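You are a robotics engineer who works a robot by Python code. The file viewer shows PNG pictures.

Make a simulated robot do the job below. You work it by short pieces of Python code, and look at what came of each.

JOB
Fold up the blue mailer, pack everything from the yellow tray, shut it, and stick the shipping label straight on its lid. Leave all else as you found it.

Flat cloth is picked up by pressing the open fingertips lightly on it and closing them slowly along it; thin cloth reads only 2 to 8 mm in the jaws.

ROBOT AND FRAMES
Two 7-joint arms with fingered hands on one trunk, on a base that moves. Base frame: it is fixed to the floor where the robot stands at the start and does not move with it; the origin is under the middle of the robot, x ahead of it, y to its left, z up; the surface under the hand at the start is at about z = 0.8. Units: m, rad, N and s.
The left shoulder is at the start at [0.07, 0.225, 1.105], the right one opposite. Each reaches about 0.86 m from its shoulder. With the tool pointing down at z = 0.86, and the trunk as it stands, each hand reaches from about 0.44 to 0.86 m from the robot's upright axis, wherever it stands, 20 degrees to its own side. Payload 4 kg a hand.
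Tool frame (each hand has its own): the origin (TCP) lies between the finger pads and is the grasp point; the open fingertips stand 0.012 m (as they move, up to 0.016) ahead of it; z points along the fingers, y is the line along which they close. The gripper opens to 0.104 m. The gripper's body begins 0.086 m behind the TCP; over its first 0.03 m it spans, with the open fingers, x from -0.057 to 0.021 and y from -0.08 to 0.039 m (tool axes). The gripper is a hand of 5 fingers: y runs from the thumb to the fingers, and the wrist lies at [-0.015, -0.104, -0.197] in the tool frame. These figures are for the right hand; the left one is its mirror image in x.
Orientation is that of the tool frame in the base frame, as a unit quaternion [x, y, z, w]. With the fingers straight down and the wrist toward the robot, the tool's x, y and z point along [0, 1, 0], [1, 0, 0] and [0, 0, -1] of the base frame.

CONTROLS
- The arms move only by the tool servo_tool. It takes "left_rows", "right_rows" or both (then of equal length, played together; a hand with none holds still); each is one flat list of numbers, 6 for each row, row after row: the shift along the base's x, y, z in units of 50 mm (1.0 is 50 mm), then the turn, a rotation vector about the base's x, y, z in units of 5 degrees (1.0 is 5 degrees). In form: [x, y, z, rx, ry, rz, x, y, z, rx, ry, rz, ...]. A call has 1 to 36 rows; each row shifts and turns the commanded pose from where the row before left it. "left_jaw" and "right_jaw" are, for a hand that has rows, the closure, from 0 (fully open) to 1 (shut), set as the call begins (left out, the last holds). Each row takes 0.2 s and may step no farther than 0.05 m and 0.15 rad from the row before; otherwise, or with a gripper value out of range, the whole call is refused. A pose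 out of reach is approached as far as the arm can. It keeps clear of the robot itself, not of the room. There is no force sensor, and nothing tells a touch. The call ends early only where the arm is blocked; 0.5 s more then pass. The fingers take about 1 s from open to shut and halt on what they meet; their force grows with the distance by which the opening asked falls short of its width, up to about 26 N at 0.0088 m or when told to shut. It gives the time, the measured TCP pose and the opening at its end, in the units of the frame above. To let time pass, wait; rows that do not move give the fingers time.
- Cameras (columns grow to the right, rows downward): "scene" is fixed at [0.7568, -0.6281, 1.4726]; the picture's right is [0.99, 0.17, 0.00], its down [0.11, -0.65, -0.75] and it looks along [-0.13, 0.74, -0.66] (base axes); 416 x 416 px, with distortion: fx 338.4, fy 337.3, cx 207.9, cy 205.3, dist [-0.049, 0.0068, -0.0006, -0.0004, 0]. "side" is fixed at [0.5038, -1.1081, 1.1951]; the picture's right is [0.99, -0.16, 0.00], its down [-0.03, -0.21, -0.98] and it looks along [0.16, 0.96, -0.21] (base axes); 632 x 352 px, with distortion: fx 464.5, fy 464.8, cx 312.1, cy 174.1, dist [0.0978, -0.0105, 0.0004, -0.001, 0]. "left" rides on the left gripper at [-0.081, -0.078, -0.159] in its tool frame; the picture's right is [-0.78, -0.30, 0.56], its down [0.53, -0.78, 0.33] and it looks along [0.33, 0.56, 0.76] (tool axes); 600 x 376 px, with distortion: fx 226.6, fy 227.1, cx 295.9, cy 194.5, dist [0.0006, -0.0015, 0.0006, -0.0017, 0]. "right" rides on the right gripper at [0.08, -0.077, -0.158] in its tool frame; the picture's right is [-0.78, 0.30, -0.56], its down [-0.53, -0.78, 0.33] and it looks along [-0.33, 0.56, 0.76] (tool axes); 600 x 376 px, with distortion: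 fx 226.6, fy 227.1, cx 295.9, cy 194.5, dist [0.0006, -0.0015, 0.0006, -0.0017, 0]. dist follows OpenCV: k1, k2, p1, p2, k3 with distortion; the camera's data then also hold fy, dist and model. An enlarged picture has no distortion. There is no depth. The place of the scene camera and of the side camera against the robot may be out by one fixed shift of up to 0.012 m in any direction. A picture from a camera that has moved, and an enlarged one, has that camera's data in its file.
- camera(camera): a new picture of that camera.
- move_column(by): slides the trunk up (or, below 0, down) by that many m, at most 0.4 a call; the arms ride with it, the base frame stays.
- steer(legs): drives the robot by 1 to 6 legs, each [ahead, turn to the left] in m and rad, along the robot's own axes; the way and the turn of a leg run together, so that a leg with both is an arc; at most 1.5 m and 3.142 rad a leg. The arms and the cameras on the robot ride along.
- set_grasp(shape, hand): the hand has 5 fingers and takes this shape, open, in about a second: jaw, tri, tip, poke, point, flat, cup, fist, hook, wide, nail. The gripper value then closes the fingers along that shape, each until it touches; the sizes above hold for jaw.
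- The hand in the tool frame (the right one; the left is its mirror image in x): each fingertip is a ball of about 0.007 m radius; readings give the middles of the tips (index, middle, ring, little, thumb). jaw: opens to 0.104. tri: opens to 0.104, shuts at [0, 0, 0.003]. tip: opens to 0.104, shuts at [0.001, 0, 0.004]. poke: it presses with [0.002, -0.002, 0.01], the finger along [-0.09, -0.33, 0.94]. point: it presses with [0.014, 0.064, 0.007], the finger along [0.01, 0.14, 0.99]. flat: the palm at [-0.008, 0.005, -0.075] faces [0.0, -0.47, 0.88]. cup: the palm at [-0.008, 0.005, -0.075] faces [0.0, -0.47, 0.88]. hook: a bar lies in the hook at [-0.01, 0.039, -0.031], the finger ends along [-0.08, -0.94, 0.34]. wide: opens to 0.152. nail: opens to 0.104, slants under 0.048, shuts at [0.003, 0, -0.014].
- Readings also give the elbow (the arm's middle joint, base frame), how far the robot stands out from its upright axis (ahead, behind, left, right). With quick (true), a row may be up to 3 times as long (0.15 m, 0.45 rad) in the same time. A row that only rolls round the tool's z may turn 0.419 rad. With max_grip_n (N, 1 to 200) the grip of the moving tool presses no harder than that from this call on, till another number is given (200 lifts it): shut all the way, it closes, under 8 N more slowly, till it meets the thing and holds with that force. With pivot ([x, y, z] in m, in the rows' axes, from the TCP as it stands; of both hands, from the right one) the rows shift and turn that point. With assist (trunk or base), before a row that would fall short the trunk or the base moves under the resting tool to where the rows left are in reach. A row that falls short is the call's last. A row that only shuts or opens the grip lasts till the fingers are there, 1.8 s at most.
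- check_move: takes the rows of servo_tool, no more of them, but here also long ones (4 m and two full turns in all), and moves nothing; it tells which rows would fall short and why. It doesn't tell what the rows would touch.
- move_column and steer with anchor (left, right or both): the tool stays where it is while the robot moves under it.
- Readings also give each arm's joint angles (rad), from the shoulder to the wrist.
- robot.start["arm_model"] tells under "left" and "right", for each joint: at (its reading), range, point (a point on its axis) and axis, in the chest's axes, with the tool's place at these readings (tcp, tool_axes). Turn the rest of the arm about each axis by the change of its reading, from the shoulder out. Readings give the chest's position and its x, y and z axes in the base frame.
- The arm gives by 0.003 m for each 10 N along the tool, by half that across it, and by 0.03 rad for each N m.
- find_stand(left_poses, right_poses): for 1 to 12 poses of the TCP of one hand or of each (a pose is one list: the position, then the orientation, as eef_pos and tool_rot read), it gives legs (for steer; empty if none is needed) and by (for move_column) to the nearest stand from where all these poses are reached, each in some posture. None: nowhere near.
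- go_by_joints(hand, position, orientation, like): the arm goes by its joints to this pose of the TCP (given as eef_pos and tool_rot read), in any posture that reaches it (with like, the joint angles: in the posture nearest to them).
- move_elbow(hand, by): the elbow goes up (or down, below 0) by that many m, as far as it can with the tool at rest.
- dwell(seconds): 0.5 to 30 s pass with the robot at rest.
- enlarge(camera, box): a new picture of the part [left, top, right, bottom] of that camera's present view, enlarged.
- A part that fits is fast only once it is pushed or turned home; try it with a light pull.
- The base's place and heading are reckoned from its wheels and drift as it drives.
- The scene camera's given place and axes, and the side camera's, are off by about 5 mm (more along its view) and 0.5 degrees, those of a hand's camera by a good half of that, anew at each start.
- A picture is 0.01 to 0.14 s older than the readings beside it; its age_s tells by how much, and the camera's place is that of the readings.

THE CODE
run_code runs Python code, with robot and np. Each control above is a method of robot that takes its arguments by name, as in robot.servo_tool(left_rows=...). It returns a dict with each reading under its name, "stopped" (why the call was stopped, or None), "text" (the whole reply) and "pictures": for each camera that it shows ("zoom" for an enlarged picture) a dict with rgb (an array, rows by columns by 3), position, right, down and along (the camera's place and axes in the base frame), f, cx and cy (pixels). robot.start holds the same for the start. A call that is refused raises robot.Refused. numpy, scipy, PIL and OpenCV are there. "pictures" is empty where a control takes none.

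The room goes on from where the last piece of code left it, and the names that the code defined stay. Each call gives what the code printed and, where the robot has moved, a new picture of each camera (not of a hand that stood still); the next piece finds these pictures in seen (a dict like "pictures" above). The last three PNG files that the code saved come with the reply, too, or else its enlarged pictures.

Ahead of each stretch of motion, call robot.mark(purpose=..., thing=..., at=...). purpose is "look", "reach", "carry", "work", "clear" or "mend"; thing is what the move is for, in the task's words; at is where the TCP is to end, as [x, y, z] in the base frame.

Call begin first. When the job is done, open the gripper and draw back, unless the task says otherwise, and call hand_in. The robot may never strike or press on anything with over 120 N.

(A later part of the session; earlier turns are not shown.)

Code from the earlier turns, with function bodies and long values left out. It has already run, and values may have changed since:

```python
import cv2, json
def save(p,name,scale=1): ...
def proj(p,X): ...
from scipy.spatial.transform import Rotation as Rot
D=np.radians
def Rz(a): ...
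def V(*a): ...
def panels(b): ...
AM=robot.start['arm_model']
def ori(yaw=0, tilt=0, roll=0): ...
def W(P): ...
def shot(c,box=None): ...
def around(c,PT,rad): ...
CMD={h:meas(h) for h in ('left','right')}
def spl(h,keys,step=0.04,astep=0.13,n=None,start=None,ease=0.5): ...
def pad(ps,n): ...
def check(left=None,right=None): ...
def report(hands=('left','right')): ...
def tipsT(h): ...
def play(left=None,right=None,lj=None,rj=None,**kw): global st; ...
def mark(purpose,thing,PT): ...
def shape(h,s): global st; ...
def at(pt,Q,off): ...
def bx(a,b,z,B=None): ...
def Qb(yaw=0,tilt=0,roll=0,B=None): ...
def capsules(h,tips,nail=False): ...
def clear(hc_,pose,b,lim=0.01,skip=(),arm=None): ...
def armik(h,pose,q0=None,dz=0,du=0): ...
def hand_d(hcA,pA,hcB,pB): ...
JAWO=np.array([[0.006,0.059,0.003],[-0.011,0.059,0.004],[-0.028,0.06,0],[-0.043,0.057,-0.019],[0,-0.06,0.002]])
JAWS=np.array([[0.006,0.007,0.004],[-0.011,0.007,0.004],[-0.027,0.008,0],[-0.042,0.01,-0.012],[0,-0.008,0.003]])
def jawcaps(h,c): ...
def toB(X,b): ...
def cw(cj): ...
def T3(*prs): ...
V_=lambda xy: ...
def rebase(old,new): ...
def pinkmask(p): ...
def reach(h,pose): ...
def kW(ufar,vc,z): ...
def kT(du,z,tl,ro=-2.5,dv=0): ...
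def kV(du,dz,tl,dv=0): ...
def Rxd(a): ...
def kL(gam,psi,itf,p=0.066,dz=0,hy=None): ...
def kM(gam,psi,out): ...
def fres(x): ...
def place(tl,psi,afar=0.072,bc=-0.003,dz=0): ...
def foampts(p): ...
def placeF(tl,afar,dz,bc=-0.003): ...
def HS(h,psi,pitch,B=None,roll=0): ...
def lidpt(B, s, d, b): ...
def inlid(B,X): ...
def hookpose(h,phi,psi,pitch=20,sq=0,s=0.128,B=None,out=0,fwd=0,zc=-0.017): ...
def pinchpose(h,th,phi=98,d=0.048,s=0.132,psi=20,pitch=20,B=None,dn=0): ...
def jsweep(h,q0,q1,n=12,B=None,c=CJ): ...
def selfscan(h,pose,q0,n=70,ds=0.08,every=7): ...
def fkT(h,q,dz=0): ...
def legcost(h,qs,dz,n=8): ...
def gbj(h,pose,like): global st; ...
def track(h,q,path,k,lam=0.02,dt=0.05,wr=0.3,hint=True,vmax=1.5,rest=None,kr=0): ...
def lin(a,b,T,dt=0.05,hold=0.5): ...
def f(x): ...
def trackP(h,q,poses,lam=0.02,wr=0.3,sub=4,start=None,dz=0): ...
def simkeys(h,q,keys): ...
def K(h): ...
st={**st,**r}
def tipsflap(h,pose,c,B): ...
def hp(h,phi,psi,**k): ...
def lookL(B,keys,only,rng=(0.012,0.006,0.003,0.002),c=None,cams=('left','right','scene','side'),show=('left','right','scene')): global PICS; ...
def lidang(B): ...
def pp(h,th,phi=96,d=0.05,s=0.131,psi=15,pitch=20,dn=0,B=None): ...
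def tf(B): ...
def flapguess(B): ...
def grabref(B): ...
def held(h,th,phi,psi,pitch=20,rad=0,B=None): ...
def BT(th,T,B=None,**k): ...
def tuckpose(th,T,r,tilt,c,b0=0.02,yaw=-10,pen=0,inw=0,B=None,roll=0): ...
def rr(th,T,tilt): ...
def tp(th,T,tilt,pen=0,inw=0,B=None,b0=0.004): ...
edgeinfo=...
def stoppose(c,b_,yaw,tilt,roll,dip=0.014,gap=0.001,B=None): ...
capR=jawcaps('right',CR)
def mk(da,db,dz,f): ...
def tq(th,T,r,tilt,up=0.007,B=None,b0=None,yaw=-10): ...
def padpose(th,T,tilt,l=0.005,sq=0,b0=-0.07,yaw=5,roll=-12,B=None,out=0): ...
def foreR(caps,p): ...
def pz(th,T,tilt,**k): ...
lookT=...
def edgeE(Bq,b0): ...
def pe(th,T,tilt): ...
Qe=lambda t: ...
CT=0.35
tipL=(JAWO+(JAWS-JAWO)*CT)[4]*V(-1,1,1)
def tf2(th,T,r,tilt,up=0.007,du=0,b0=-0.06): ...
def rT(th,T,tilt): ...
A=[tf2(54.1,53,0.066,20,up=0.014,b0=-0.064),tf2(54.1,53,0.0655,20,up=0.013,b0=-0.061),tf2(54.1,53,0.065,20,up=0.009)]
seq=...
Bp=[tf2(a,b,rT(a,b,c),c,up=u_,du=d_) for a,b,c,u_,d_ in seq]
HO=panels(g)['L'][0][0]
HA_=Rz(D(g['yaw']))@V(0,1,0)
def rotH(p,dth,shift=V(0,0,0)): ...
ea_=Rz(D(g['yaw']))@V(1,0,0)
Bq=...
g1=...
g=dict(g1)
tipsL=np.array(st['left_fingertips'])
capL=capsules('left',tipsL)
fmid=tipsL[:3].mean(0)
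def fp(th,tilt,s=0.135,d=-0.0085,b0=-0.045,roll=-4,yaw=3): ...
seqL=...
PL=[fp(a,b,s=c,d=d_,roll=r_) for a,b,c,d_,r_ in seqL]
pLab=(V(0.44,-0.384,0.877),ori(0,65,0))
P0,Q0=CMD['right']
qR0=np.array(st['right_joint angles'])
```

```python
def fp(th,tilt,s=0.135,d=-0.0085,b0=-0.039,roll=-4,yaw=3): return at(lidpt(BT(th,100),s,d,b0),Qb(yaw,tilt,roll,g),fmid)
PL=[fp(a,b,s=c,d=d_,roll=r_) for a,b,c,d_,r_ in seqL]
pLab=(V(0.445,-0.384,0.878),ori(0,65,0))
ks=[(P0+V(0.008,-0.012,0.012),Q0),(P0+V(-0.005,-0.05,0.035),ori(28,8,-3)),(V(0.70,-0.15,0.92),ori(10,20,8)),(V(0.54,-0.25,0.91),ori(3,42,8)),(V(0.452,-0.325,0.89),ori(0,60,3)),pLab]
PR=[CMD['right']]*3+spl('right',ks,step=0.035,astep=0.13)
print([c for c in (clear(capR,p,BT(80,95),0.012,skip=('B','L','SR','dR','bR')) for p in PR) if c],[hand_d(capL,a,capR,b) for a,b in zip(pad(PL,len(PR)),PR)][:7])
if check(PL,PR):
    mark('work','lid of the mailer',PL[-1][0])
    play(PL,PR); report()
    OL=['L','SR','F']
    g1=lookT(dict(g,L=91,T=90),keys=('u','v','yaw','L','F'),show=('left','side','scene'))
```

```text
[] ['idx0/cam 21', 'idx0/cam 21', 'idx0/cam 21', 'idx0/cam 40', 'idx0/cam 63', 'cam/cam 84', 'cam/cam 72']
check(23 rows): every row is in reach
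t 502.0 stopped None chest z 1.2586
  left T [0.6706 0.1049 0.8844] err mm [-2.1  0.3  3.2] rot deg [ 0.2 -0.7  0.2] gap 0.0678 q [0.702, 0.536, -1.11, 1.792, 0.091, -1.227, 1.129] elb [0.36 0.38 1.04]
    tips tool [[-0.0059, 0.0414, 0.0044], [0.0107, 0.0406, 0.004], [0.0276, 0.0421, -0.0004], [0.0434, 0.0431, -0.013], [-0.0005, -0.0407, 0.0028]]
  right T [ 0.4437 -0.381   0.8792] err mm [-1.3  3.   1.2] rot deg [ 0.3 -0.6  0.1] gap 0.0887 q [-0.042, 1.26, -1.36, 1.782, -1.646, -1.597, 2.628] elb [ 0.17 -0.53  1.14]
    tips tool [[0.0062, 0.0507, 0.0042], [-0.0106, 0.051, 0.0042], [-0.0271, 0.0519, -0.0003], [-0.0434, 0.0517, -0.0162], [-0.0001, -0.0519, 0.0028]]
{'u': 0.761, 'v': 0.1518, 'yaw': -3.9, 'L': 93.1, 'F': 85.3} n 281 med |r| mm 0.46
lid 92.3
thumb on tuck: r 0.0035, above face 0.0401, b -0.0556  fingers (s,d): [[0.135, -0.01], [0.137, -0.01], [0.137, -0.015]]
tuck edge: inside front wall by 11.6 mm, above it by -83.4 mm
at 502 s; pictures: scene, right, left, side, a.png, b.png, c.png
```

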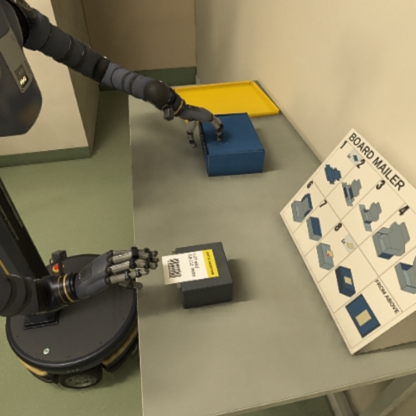

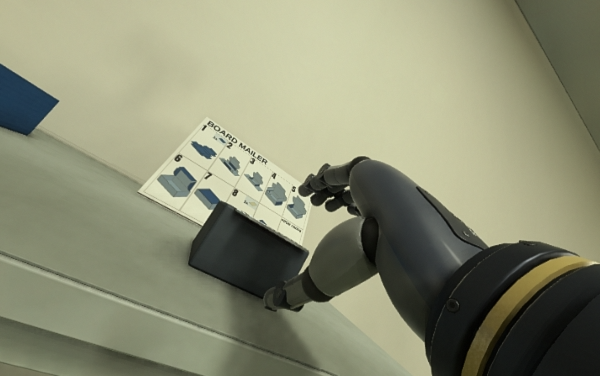

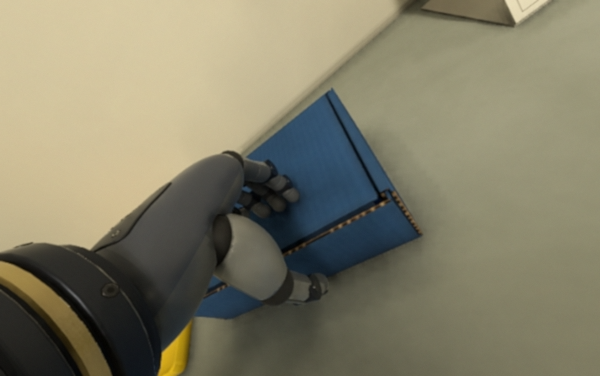

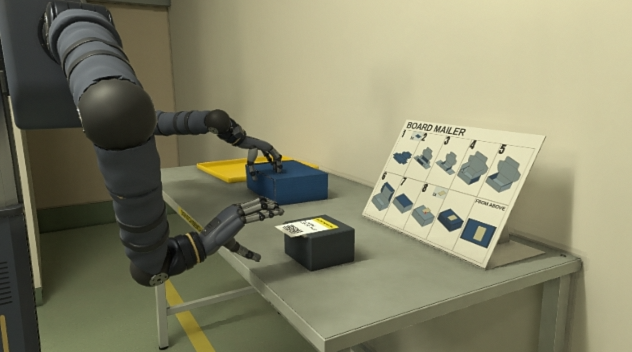

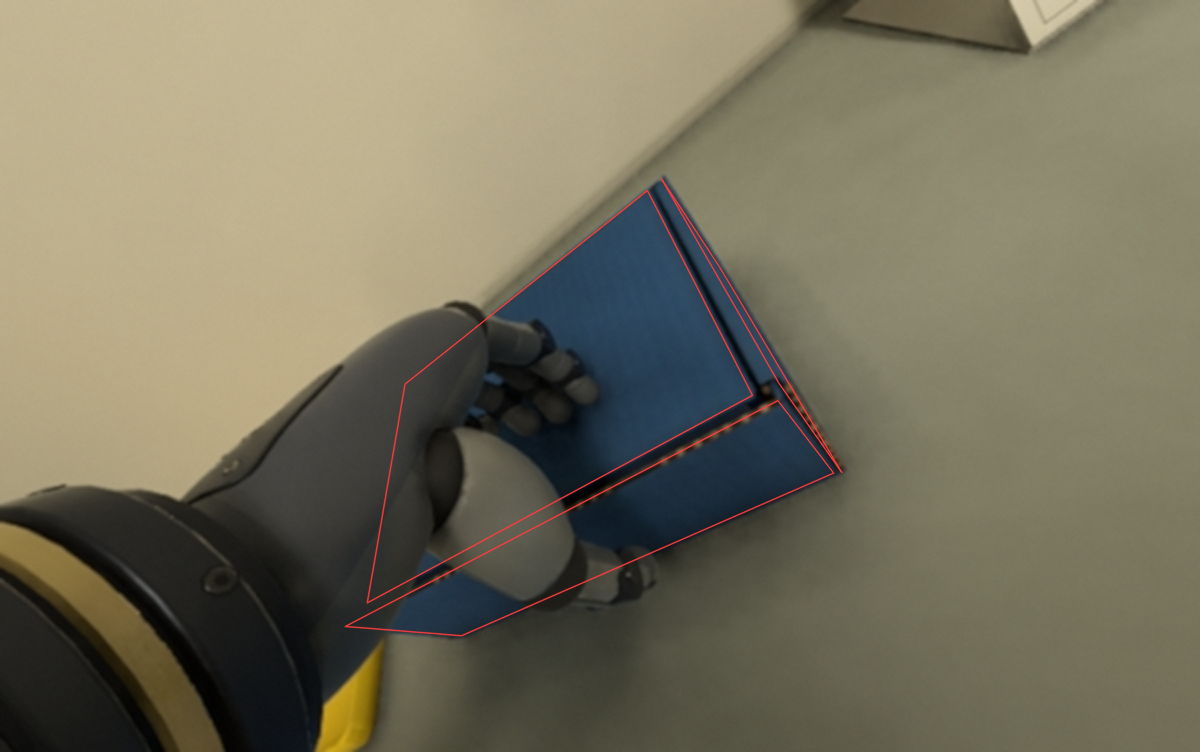

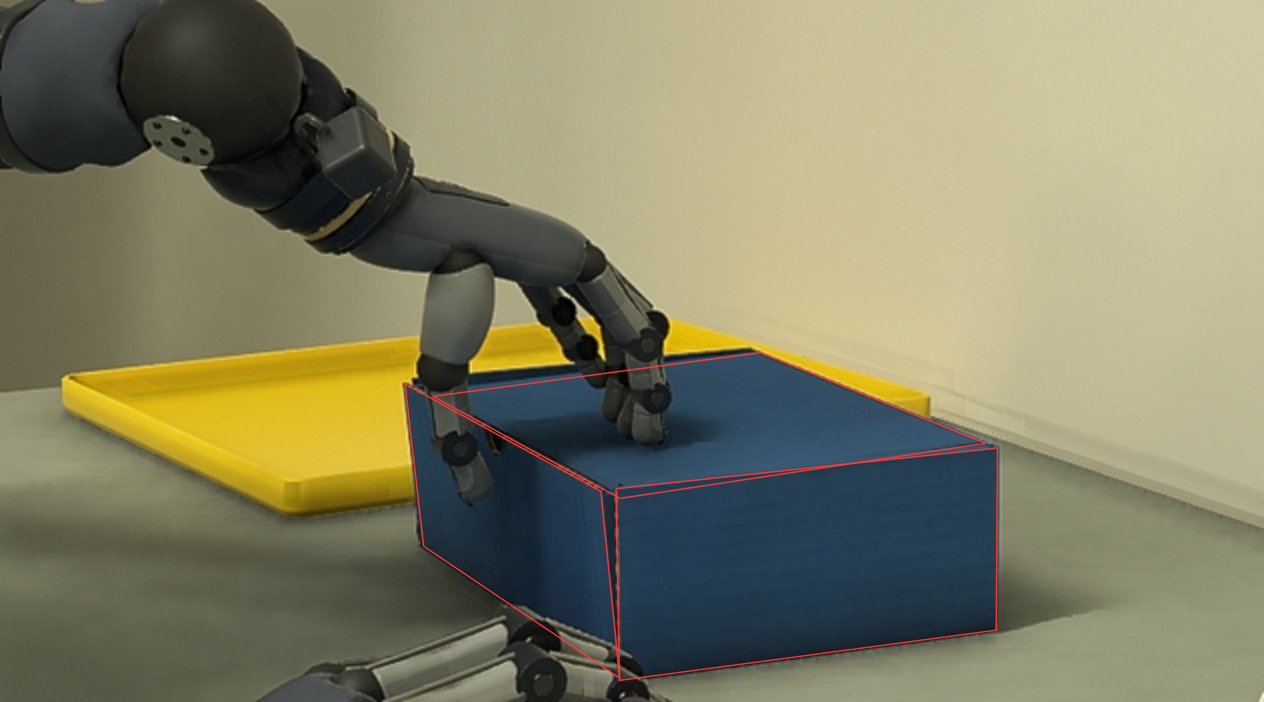

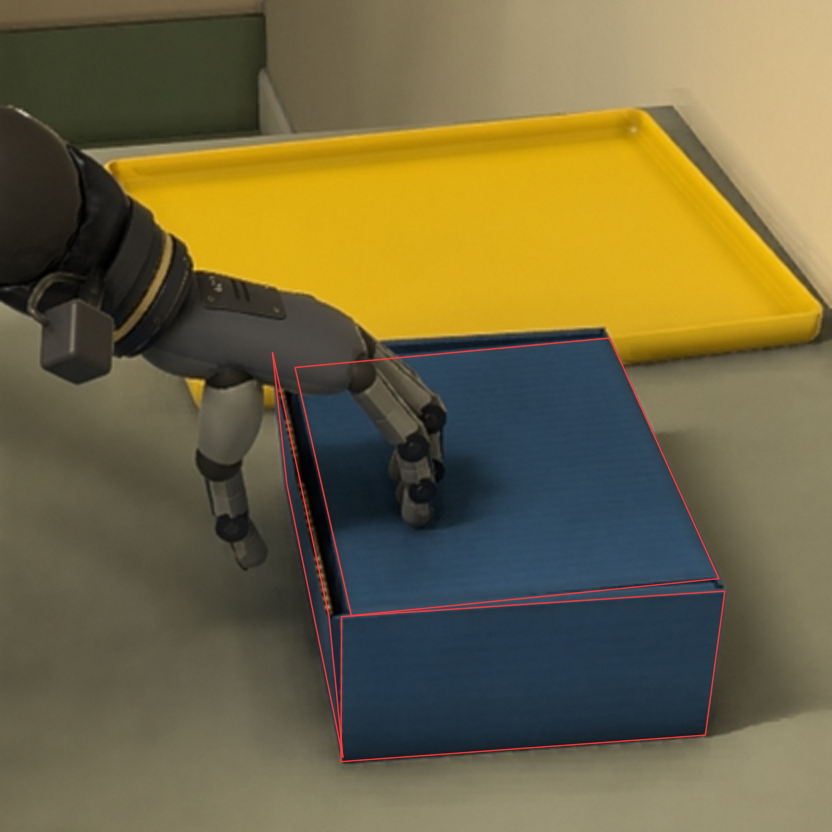

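```python
import inspect
p1=shot('scene'); p2=shot('side'); p3=shot('right'); p4=shot('left')
save(p1,'a.png',2); save(p2,'b.png',2); save(p3,'c.png',2)
```

```text
at 502 s; pictures: a.png, b.png, c.png
```

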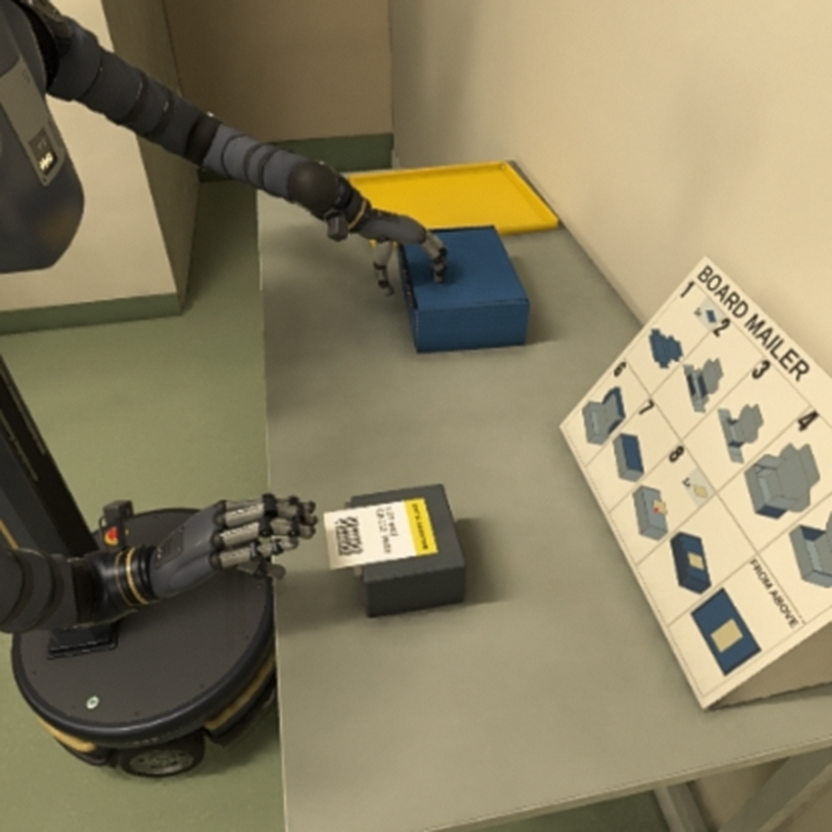

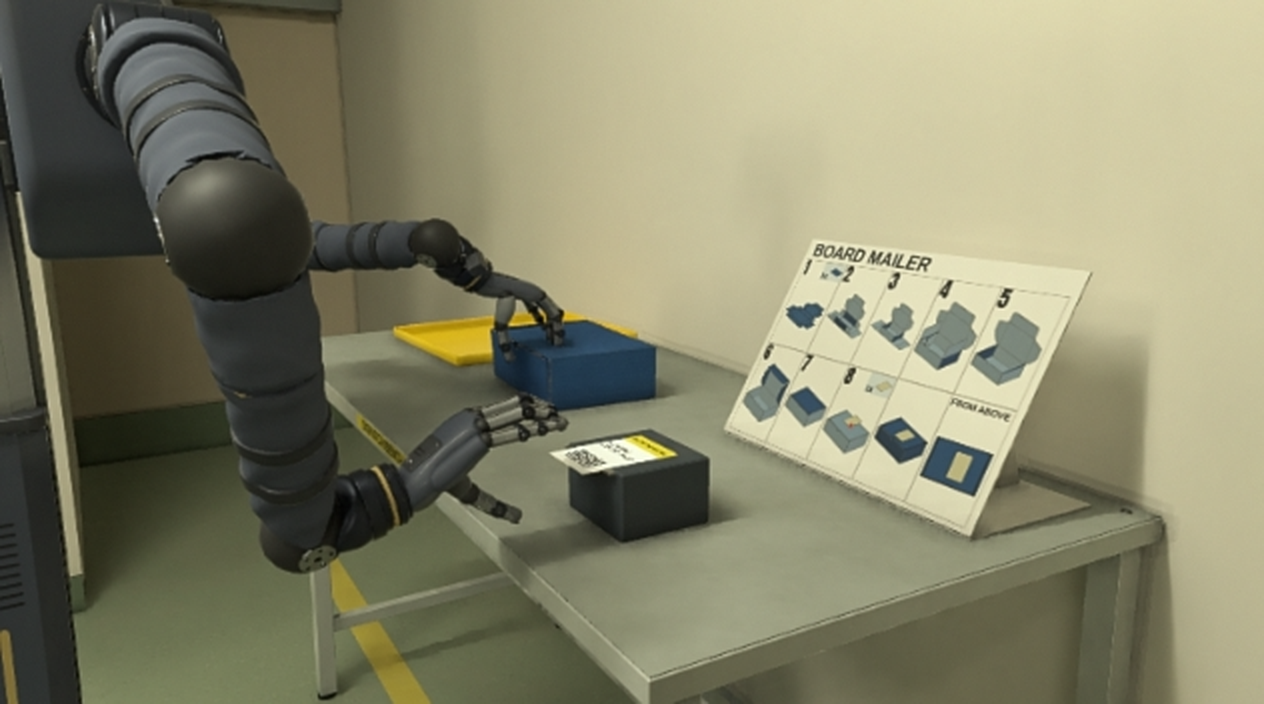

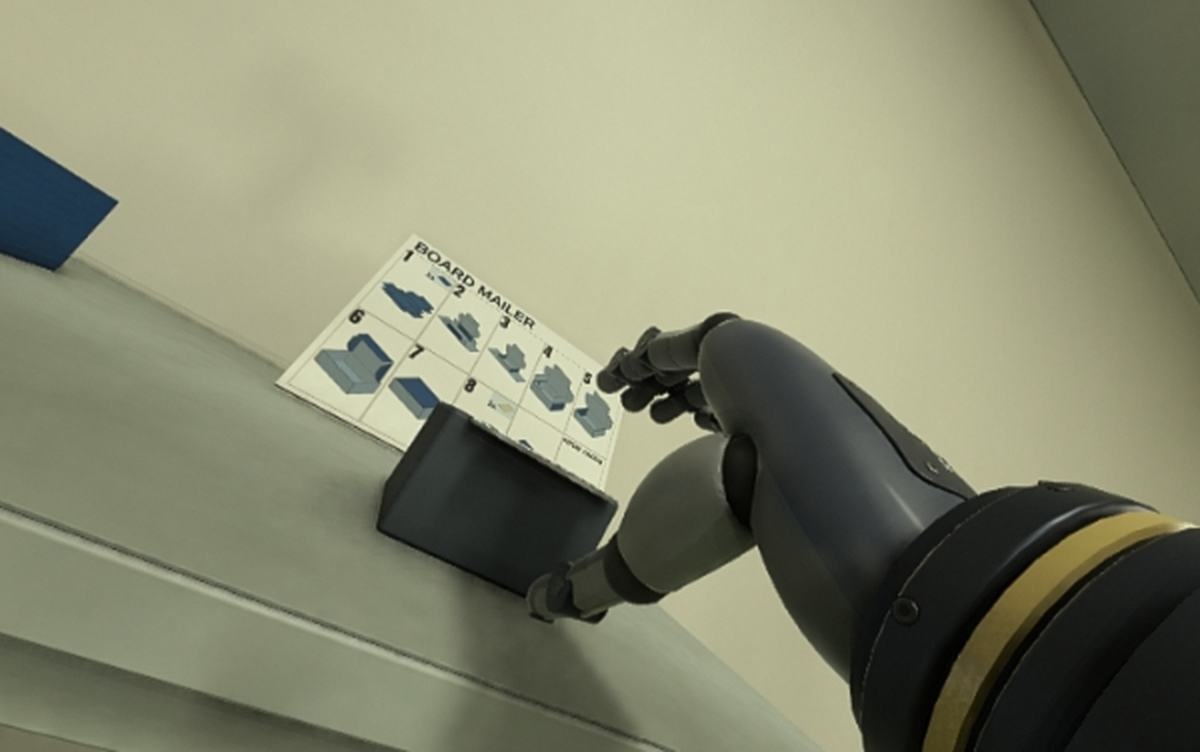

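```python
pa=shot('scene',[150,225,250,325]); pb=shot('side',[262,200,370,275]); pc=shot('side',[405,175,515,265])
save(pa,'a.png',2); save(pb,'b.png',2); save(pc,'c.png',2); print(pa['rgb'].shape,pb['rgb'].shape,pc['rgb'].shape)
```

```text
(416, 416, 3) (351, 632, 3) (351, 632, 3)
at 502 s; pictures: a.png, b.png, c.png
```

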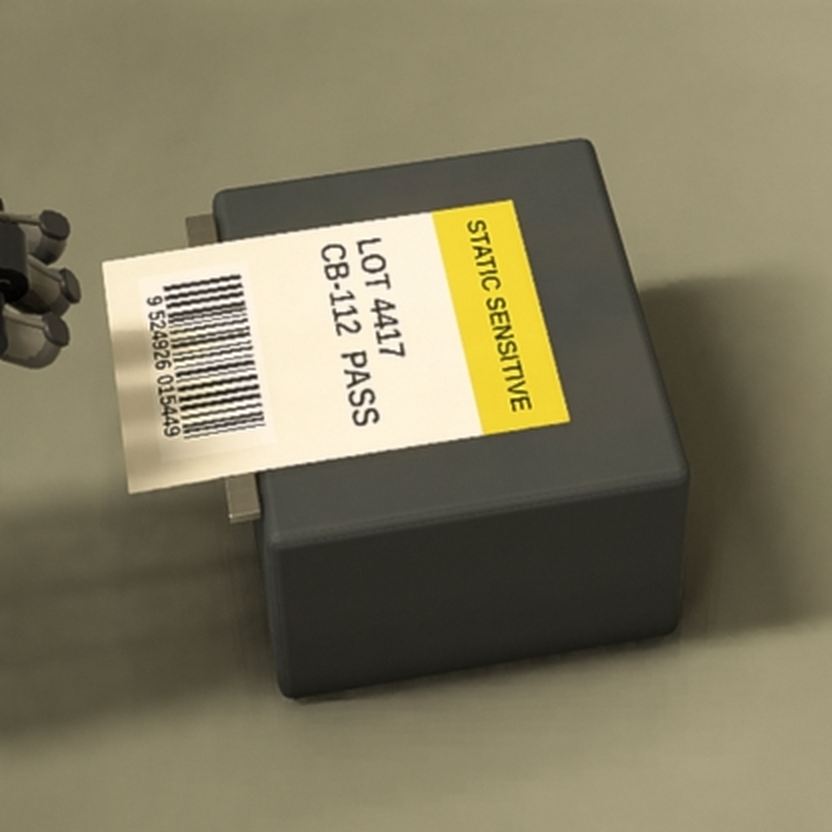

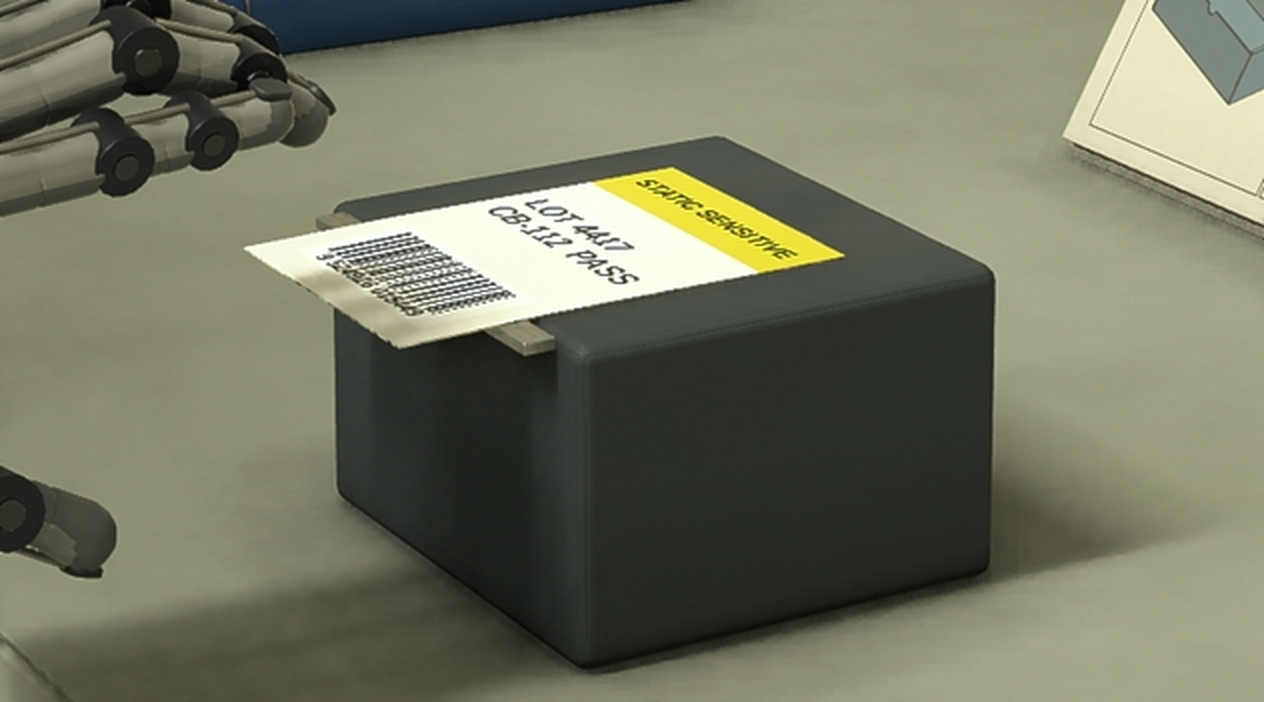

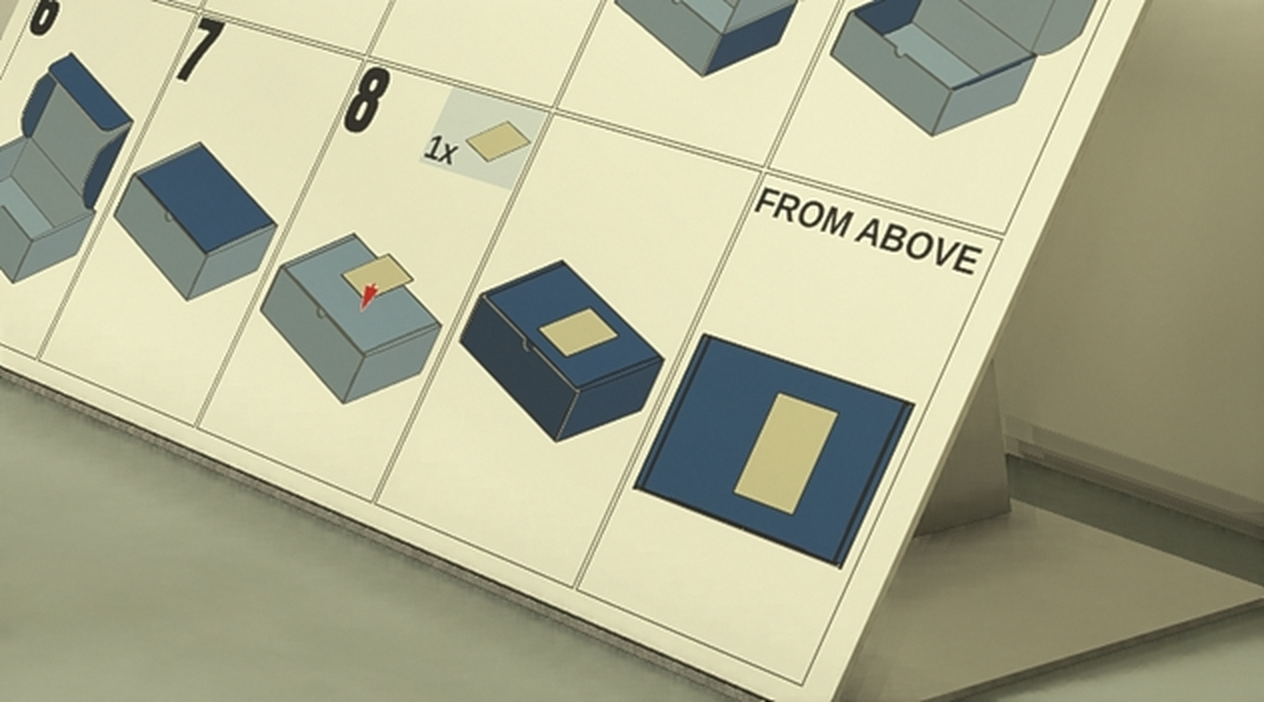

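```python
print(JAWO,JAWS,fmid)
for k,a,b in (('NL',(103,262),(244,247)),('NR',(129,493),(400,348)),('FL',(512,200),(672,167)),('FR',(570,422),(846,256)),('plateR',(231,518),(527,343)),('plateL',(187,217),(316,216))):
    print(k,T3((pa,a,2),(pb,b,2)))
```

```text
[[ 0.006  0.059  0.003]
 [-0.011  0.059  0.004]
 [-0.028  0.06   0.   ]
 [-0.043  0.057 -0.019]
 [ 0.    -0.06   0.002]] [[ 0.006  0.007  0.004]
 [-0.011  0.007  0.004]
 [-0.027  0.008  0.   ]
 [-0.042  0.01  -0.012]
 [ 0.    -0.008  0.003]] [0.0108     0.04136667 0.00266667]
NL (array([ 0.4845, -0.3454,  0.875 ]), array([0.1, 0.1]))
NR (array([ 0.4845, -0.4218,  0.8748]), array([0.4, 0.4]))
FL (array([ 0.5987, -0.3454,  0.8758]), array([0.1, 0.1]))
FR (array([ 0.5987, -0.4219,  0.8758]), array([0.1, 0.1]))
plateR (array([ 0.5088, -0.4342,  0.8753]), array([0.2, 0.2]))
plateL (array([ 0.5088, -0.3337,  0.875 ]), array([0., 0.]))
at 502 s; pictures: none, as the robot has not moved
```

```python
LAB=np.array([[0.4845,-0.3454,0.875],[0.4845,-0.4218,0.875],[0.5987,-0.4218,0.8756],[0.5987,-0.3454,0.8756]])
def dots(p,X,sc=2,col=(255,0,0),r=4):
    im=cv2.resize(p['rgb'],None,fx=sc,fy=sc,interpolation=cv2.INTER_CUBIC)
    for x in X:
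        uv=proj(p,W(x))
        if not np.isnan(uv).any(): cv2.circle(im,tuple(np.round(uv*sc+(sc-1)/2).astype(int).tolist()),r,col,1,cv2.LINE_AA)
    return im
pr=shot('right',[200,180,340,268])
save(dots(pr,list(LAB)+[V(0.5088,-0.4342,0.8753),V(0.5088,-0.3337,0.875)]),'a.png')
pt_=around('side',V(0.47,-0.384,0.875),0.07); save(dots(pt_,tipsT('right')),'b.png')
print(np.round(tipsT('right'),4))
```

```text
[[ 0.4685 -0.375   0.9237]
 [ 0.4687 -0.3918  0.9239]
 [ 0.465  -0.4083  0.9265]
 [ 0.4504 -0.4247  0.9328]
 [ 0.4248 -0.3809  0.8308]]
at 502 s; pictures: a.png, b.png
```

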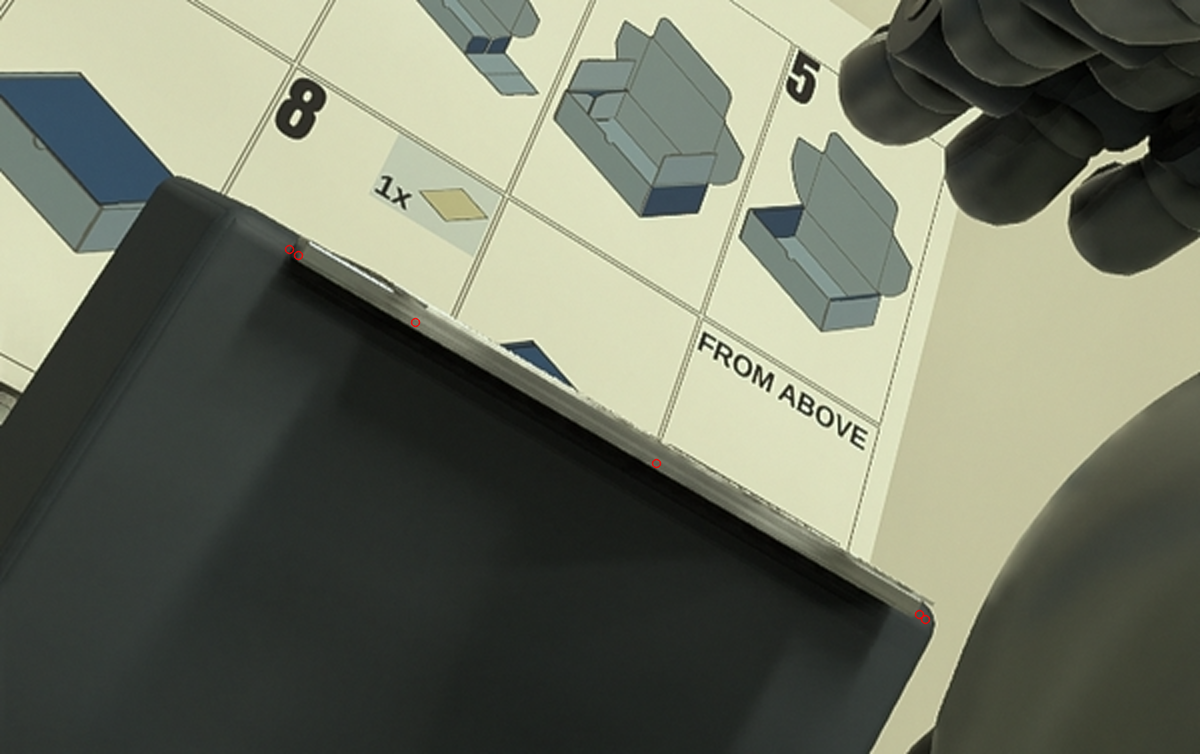

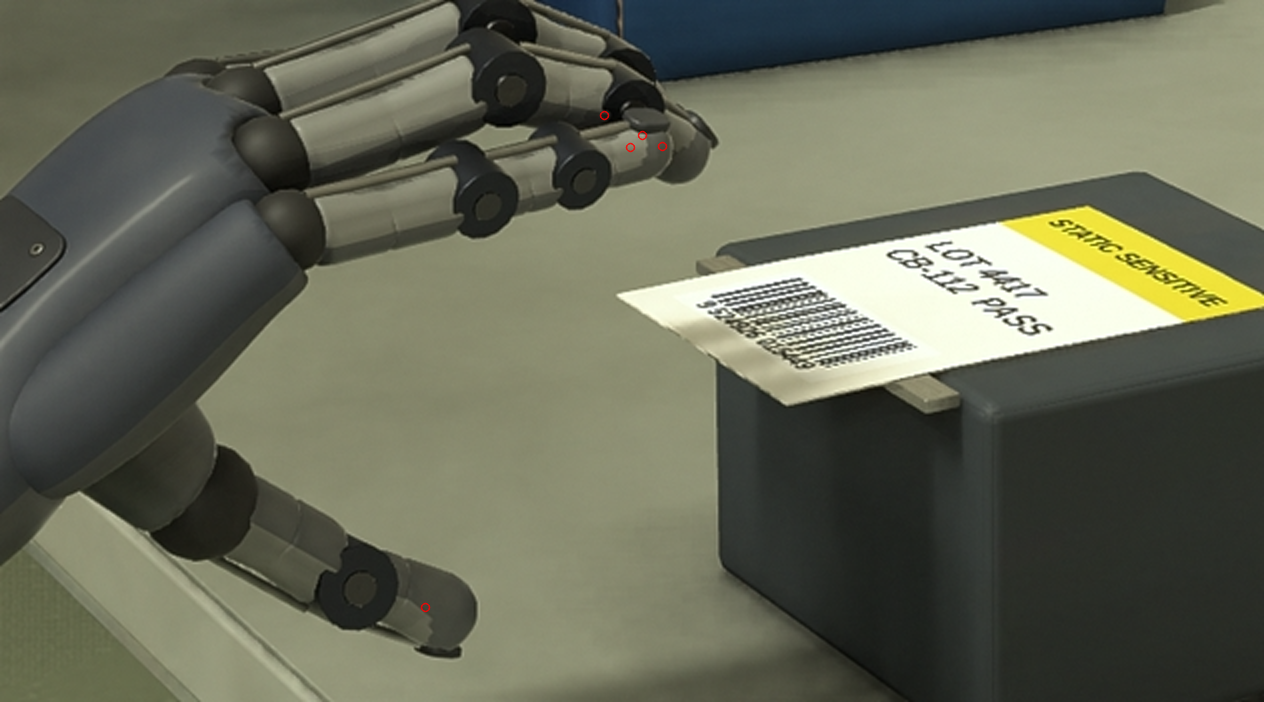

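```python
ps_=around('scene',V(0.465,-0.384,0.88),0.065); save(dots(ps_,tipsT('right'),2,r=int(0.007*ps_['f']/((W(V(0.465,-0.384,0.92))-ps_['position'])@ps_['along'])*2)),'a.png')
pr2=shot('right',[240,140,420,330]); save(dots(pr2,tipsT('right'),2,r=int(0.007*pr2['f']/0.2*2)),'b.png')
```

```text
at 502 s; pictures: a.png, b.png
```

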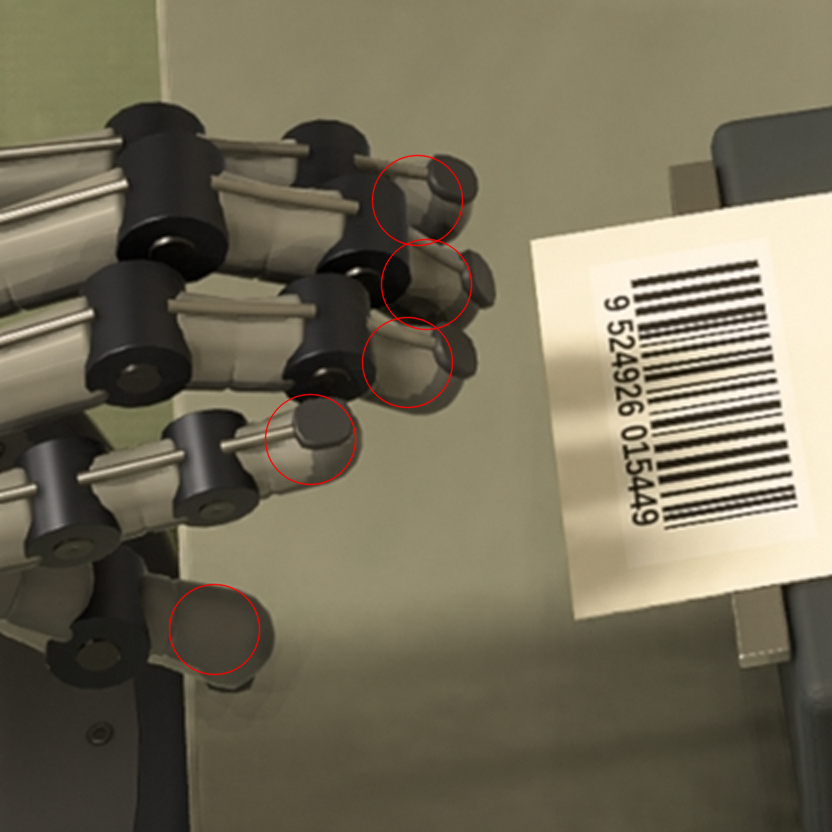

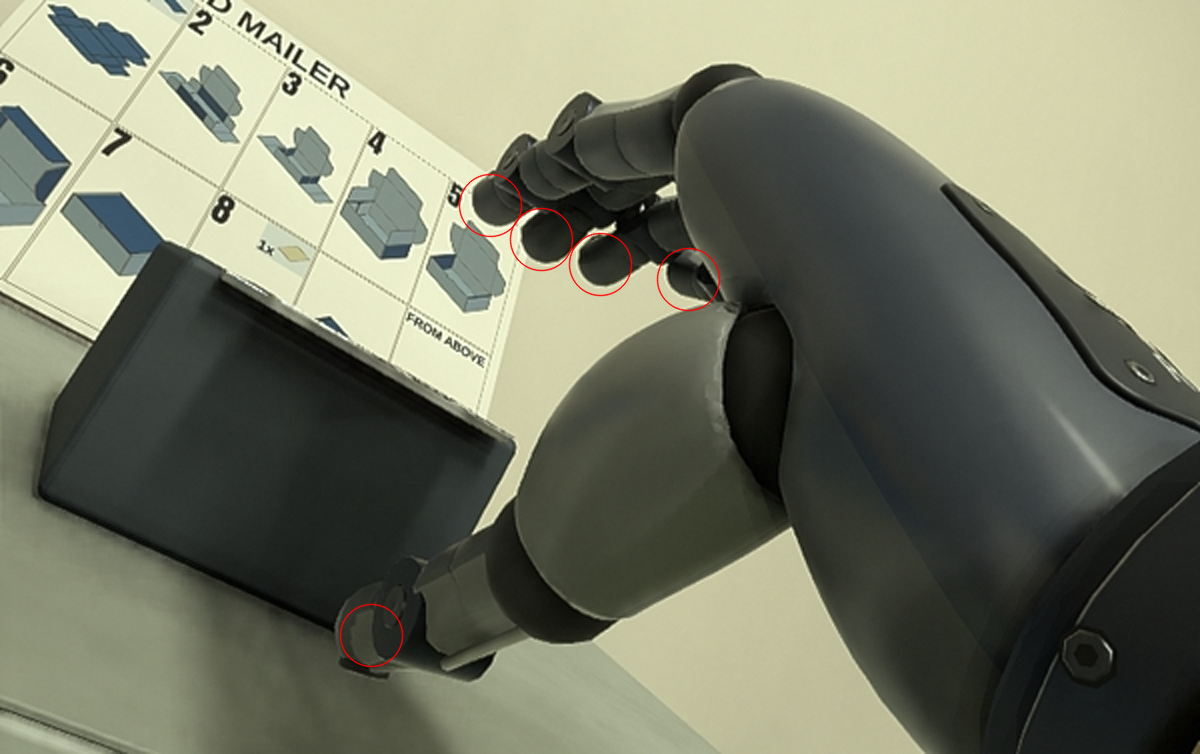

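```python
G=dict(g1); G['L']=90.5
Rpl=(bx(-0.043,0,0.905,G),Qb(0,60,0,G))
hR=jawcaps('right',0.95); hRo=jawcaps('right',0.6); hL=jawcaps('left',1.0)
print('R place',reach('right',Rpl)); print(clear(hR,Rpl,G,0.012))
for tl in (50,55,60,65):
    P=(bx(-0.043,0,0.905,G),Qb(0,tl,0,G)); q,e,(el,wr)=armik('right',P); print(tl,np.round(q,2),round(e,4),np.round(el,2),np.round(wr,3),round(np.linalg.norm(wr-V(0.167,-0.224,1.26)),3),clear(hR,P,G,0.012))
for yw in (-20,-35,-50):
    for tl in (3,15):
        P=(bx(0.032,0.0,0.897,G),Qb(yw,tl,0,G)); q,e,(el,wr)=armik('left',P); print(yw,tl,np.round(q,2),round(e,4),np.round(el,2),np.round(wr,3),round(np.linalg.norm(wr-V(0.167,0.224,1.26)),3),hand_d(hL,P,jawcaps('right',0.0),Rpl),hand_d(hL,P,hR,Rpl))
print(AM['right']['range'])
```

```text
R place right hand would fall short: row 1 (row 1: the arm would meet the robot's body; short by 0.012 m and 0.0 rad; the last pose is in reach with the trunk moved by -0.25 m; with assist the robot looks for a place from which the rows are in reach)
['L/th2 -0', 'L/th1 5', 'T/th1 9']
50 [ 0.67 -0.27 -1.28  0.92 -1.   -1.21  1.72] 0.0 [ 0.36 -0.12  1.02] [0.499 0.155 0.952] 0.591 ['L/th2 0', 'L/th1 9']
55 [ 0.65 -0.29 -1.29  0.85 -1.13 -1.22  1.81] 0.0 [ 0.36 -0.11  1.02] [0.496 0.155 0.933] 0.599 ['L/th2 -0', 'L/th1 7']
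60 [ 0.65 -0.31 -1.31  0.76 -1.24 -1.23  1.92] 0.0 [ 0.35 -0.1   1.02] [0.494 0.155 0.913] 0.609 ['L/th2 -0', 'L/th1 5', 'T/th1 9']
65 [ 0.65 -0.36 -1.33  0.63 -1.34 -1.27  2.04] 0.0001 [ 0.35 -0.09  1.02] [0.495 0.155 0.894] 0.621 ['F/th0 9', 'F/th1 11', 'L/th2 -1', 'L/th1 3', 'T/th1 6', 'T/th0 11']
-20 3 [ 1.04  0.47 -1.14  1.14  0.95 -0.83  0.21] 0.0 [0.42 0.36 1.11] [0.694 0.21  1.089] 0.555 th0/idx2 -3 th0/mid1 30
-20 15 [ 0.97  0.57 -1.18  1.28  0.79 -0.59  0.38] 0.0 [0.4  0.39 1.1 ] [0.66  0.225 1.061] 0.532 th0/idx2 -14 th0/mid1 21
-35 3 [ 1.08  0.46 -1.15  1.02  1.29 -0.81 -0.28] 0.0 [0.43 0.36 1.12] [0.713 0.233 1.089] 0.573 th0/idx2 1 th0/mid1 34
-35 15 [ 1.03  0.57 -1.24  1.14  1.42 -0.52 -0.33] 0.0 [0.41 0.39 1.12] [0.684 0.257 1.061] 0.555 th0/idx2 -3 th0/mid1 29
-50 3 [ 1.1   0.39 -1.08  0.83  1.52 -0.93 -0.78] 0.0 [0.44 0.34 1.13] [0.738 0.251 1.089] 0.596 th0/idx2 7 th0/mid1 40
-50 15 [ 0.98  0.46 -0.97  0.92  1.67 -0.81 -0.95] 0.0 [0.42 0.36 1.1 ] [0.716 0.281 1.061] 0.587 th0/idx2 7 th0/idx2 35
[[-1.15192, 2.96706], [-0.40143, 2.56563], [-2.56563, 2.56563], [0.03491, 2.51327], [-2.86234, 2.86234], [-2.00713, 2.00713], [-3.00197, 3.00197]]
at 502 s; pictures: scene, side
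```

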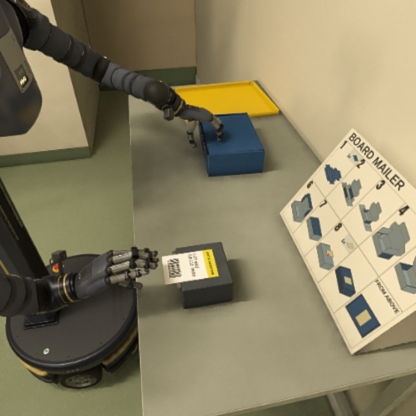

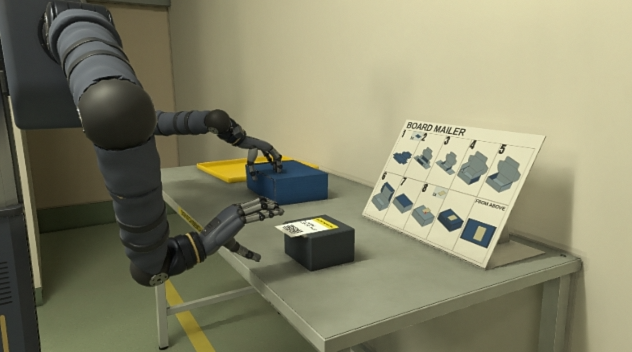

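```python
for yw in (0,6,12,18,25):
    for tl in (50,60):
        for db in (0,0.015):
            P=(bx(-0.04,db,0.905,G),Qb(yw,tl,0,G)); print(yw,tl,db,reach('right',P)[:130])
for yw in (0,10,18,25):
    P=(V(0.497,-0.3836,0.878),ori(yw,62,0)); q,e,(el,wr)=armik('right',P); print('pick',yw,np.round(q,2),np.round(el,2),np.round(wr,3),reach('right',P)[:120])
    P=(V(0.465,-0.3836,0.90),ori(yw,62,0)); q,e,(el,wr)=armik('right',P); print('  pull',yw,np.round(q,2),np.round(el,2),np.round(wr,3),reach('right',P)[:120])
```

```text
0 50 0 every row is in reach
0 50 0.015 right hand would fall short: row 1 (row 1: the arm would meet the robot's body; short by 0.022 m and 0.017 rad; the last pose is i
0 60 0 right hand would fall short: row 1 (row 1: the arm would meet the robot's body; short by 0.012 m and 0.0 rad; the last pose is in 
0 60 0.015 right hand would fall short: row 1 (row 1: the arm would meet the robot's body; short by 0.04 m and 0.0 rad; the last pose is in r
6 50 0 every row is in reach
6 50 0.015 every row is in reach
6 60 0 every row is in reach
6 60 0.015 right hand would fall short: row 1 (row 1: the arm would meet the robot's body; short by 0.015 m and 0.0 rad; the last pose is in 
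12 50 0 every row is in reach
12 50 0.015 every row is in reach
12 60 0 every row is in reach
12 60 0.015 every row is in reach
18 50 0 every row is in reach
18 50 0.015 every row is in reach
18 60 0 every row is in reach
18 60 0.015 every row is in reach
25 50 0 every row is in reach
25 50 0.015 every row is in reach
25 60 0 every row is in reach
25 60 0.015 every row is in reach
pick 0 [-0.09  1.25 -1.13  1.79 -1.59 -1.36  2.62] [ 0.17 -0.53  1.14] [ 0.274 -0.399  0.878] every row is in reach
  pull 0 [-0.16  1.34 -1.16  1.9  -1.59 -1.45  2.59] [ 0.16 -0.54  1.16] [ 0.242 -0.399  0.9  ] every row is in reach
pick 10 [ 0.04  1.31 -1.28  1.71 -1.73 -1.33  2.8 ] [ 0.18 -0.54  1.15] [ 0.28  -0.437  0.878] every row is in reach
  pull 10 [-0.05  1.39 -1.27  1.82 -1.73 -1.41  2.76] [ 0.17 -0.55  1.18] [ 0.248 -0.437  0.9  ] every row is in reach
pick 18 [ 0.17  1.33 -1.41  1.64 -1.85 -1.32  2.95] [ 0.19 -0.54  1.16] [ 0.289 -0.467  0.878] every row is in reach
  pull 18 [ 0.05  1.42 -1.35  1.75 -1.86 -1.38  2.9 ] [ 0.18 -0.55  1.19] [ 0.257 -0.467  0.9  ] every row is in reach
pick 25 [ 0.39  1.34 -1.64  1.56 -1.94 -1.35  3.  ] [ 0.21 -0.54  1.17] [ 0.301 -0.492  0.878] every row is in reach
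  pull 25 [ 0.18  1.43 -1.47  1.68 -1.97 -1.37  3.  ] [ 0.18 -0.55  1.19] [ 0.269 -0.492  0.9  ] every row is in reach
at 502 s; pictures: scene, side
```

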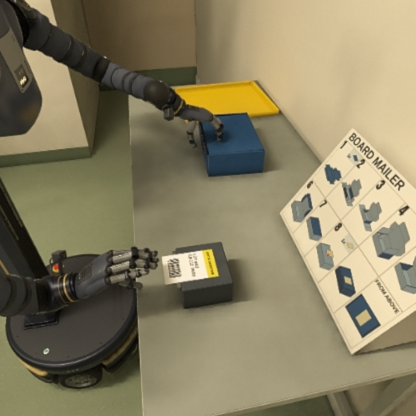

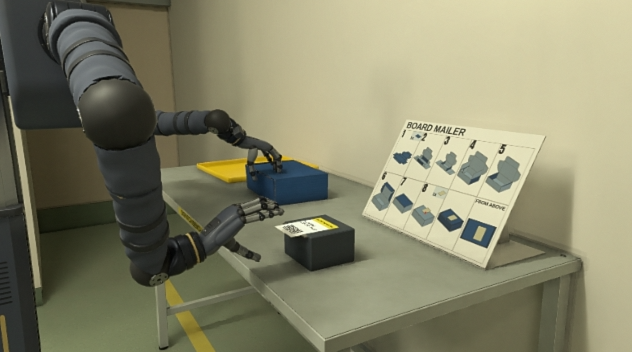

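```python
mark('reach','shipping label',V(0.497,-0.3836,0.878))
shape('right','tri'); print(st['right_fingertips'],st['right_finger_gap'])
Qp=ori(10,65,0)
Rp=(V(0.4965,-0.3836,0.878),Qp)
Lw=(bx(0.01,0.085,0.985,G),Qb(-35,8,0,G))
Lp=spl('left',[(CMD['left'][0]+V(-0.002,0,0.03),CMD['left'][1]),(bx(-0.05,0.0,0.965,G),Qb(-12,11,0,G)),Lw],step=0.03)
Rr_=spl('right',[(V(0.468,-0.3865,0.878),ori(8,65,0)),Rp],n=len(Lp))
hLw=capsules('left',st['left_fingertips'])
for p in Lp: print(np.round(p[0],3),clear(hLw,p,G,0.008))
ok=check(Lp,Rr_)
```

```text
[[0.0089, 0.0587, 0.0031], [-0.0077, 0.0587, 0.0044], [-0.0251, -0.0068, -0.0509], [-0.0355, -0.0085, -0.0549], [0.0003, -0.0592, 0.0017]] 0.0991
[0.671 0.105 0.902] []
[0.673 0.107 0.922] []
[0.684 0.121 0.941] []
[0.7   0.142 0.958] []
[0.716 0.162 0.968] []
[0.732 0.181 0.975] []
[0.748 0.2   0.981] []
[0.763 0.219 0.984] []
[0.777 0.236 0.985] []
check(9 rows): every row is in reach
at 503 s; pictures: scene, right, side
```

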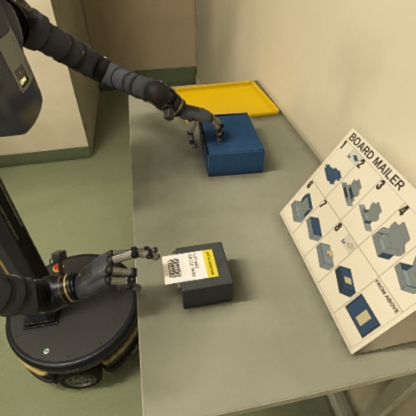

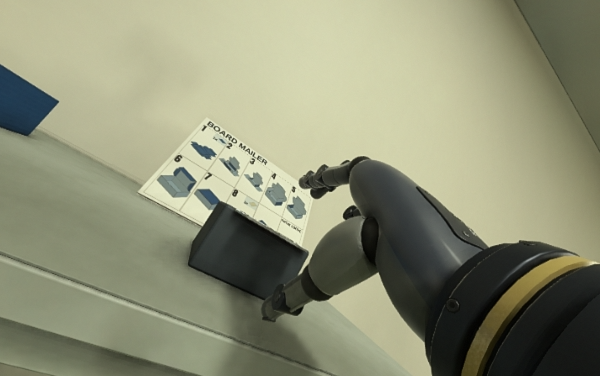

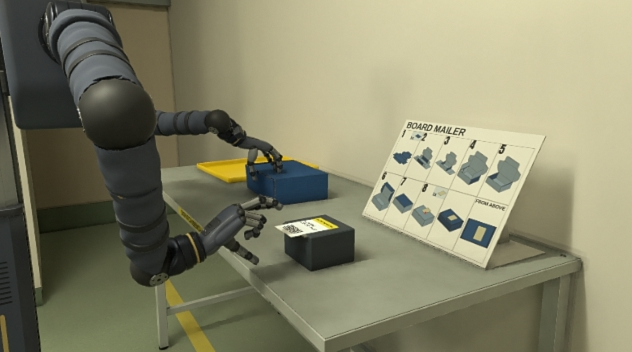

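```python
play(Lp,Rr_,rj=0.72); report()
print(np.round(tipsT('right'),4))
a_=around('side',V(0.51,-0.384,0.875),0.06); save(a_,'a.png',2)
b_=shot('right',[240,160,380,280]); save(b_,'b.png',2)
c_=around('side',bx(0,0,0.86,G),0.10); save(c_,'c.png',2)
```

```text
t 505.7 stopped None chest z 1.2595
  left T [0.7763 0.2364 0.9846] err mm [-0.5  0.4 -0.4] rot deg [-0.1 -0.   0.1] gap 0.0678 q [1.082, 0.731, -1.014, 1.267, 1.41, -0.904, -0.347] elb [0.39 0.44 1.15]
    tips tool [[-0.0059, 0.0414, 0.0044], [0.0116, 0.0412, 0.004], [0.0276, 0.0421, -0.0004], [0.0434, 0.0431, -0.013], [-0.0005, -0.0407, 0.0028]]
  right T [ 0.4966 -0.383   0.8776] err mm [ 0.1  0.6 -0.4] rot deg [ 0.4 -0.6  0.1] gap 0.0287 q [0.073, 1.269, -1.328, 1.658, -1.754, -1.41, 2.817] elb [ 0.19 -0.54  1.14]
    tips tool [[0.0086, 0.0216, 0.0042], [-0.0085, 0.022, 0.0043], [-0.0257, -0.0068, -0.056], [-0.0369, -0.0075, -0.062], [-0.0001, -0.023, 0.0029]]
[[ 0.5077 -0.3724  0.8956]
 [ 0.5109 -0.3892  0.8958]
 [ 0.4482 -0.4178  0.8944]
 [ 0.4445 -0.4299  0.8961]
 [ 0.4899 -0.3842  0.8554]]
at 506 s; pictures: scene, right, left, side, a.png, b.png, c.png
```

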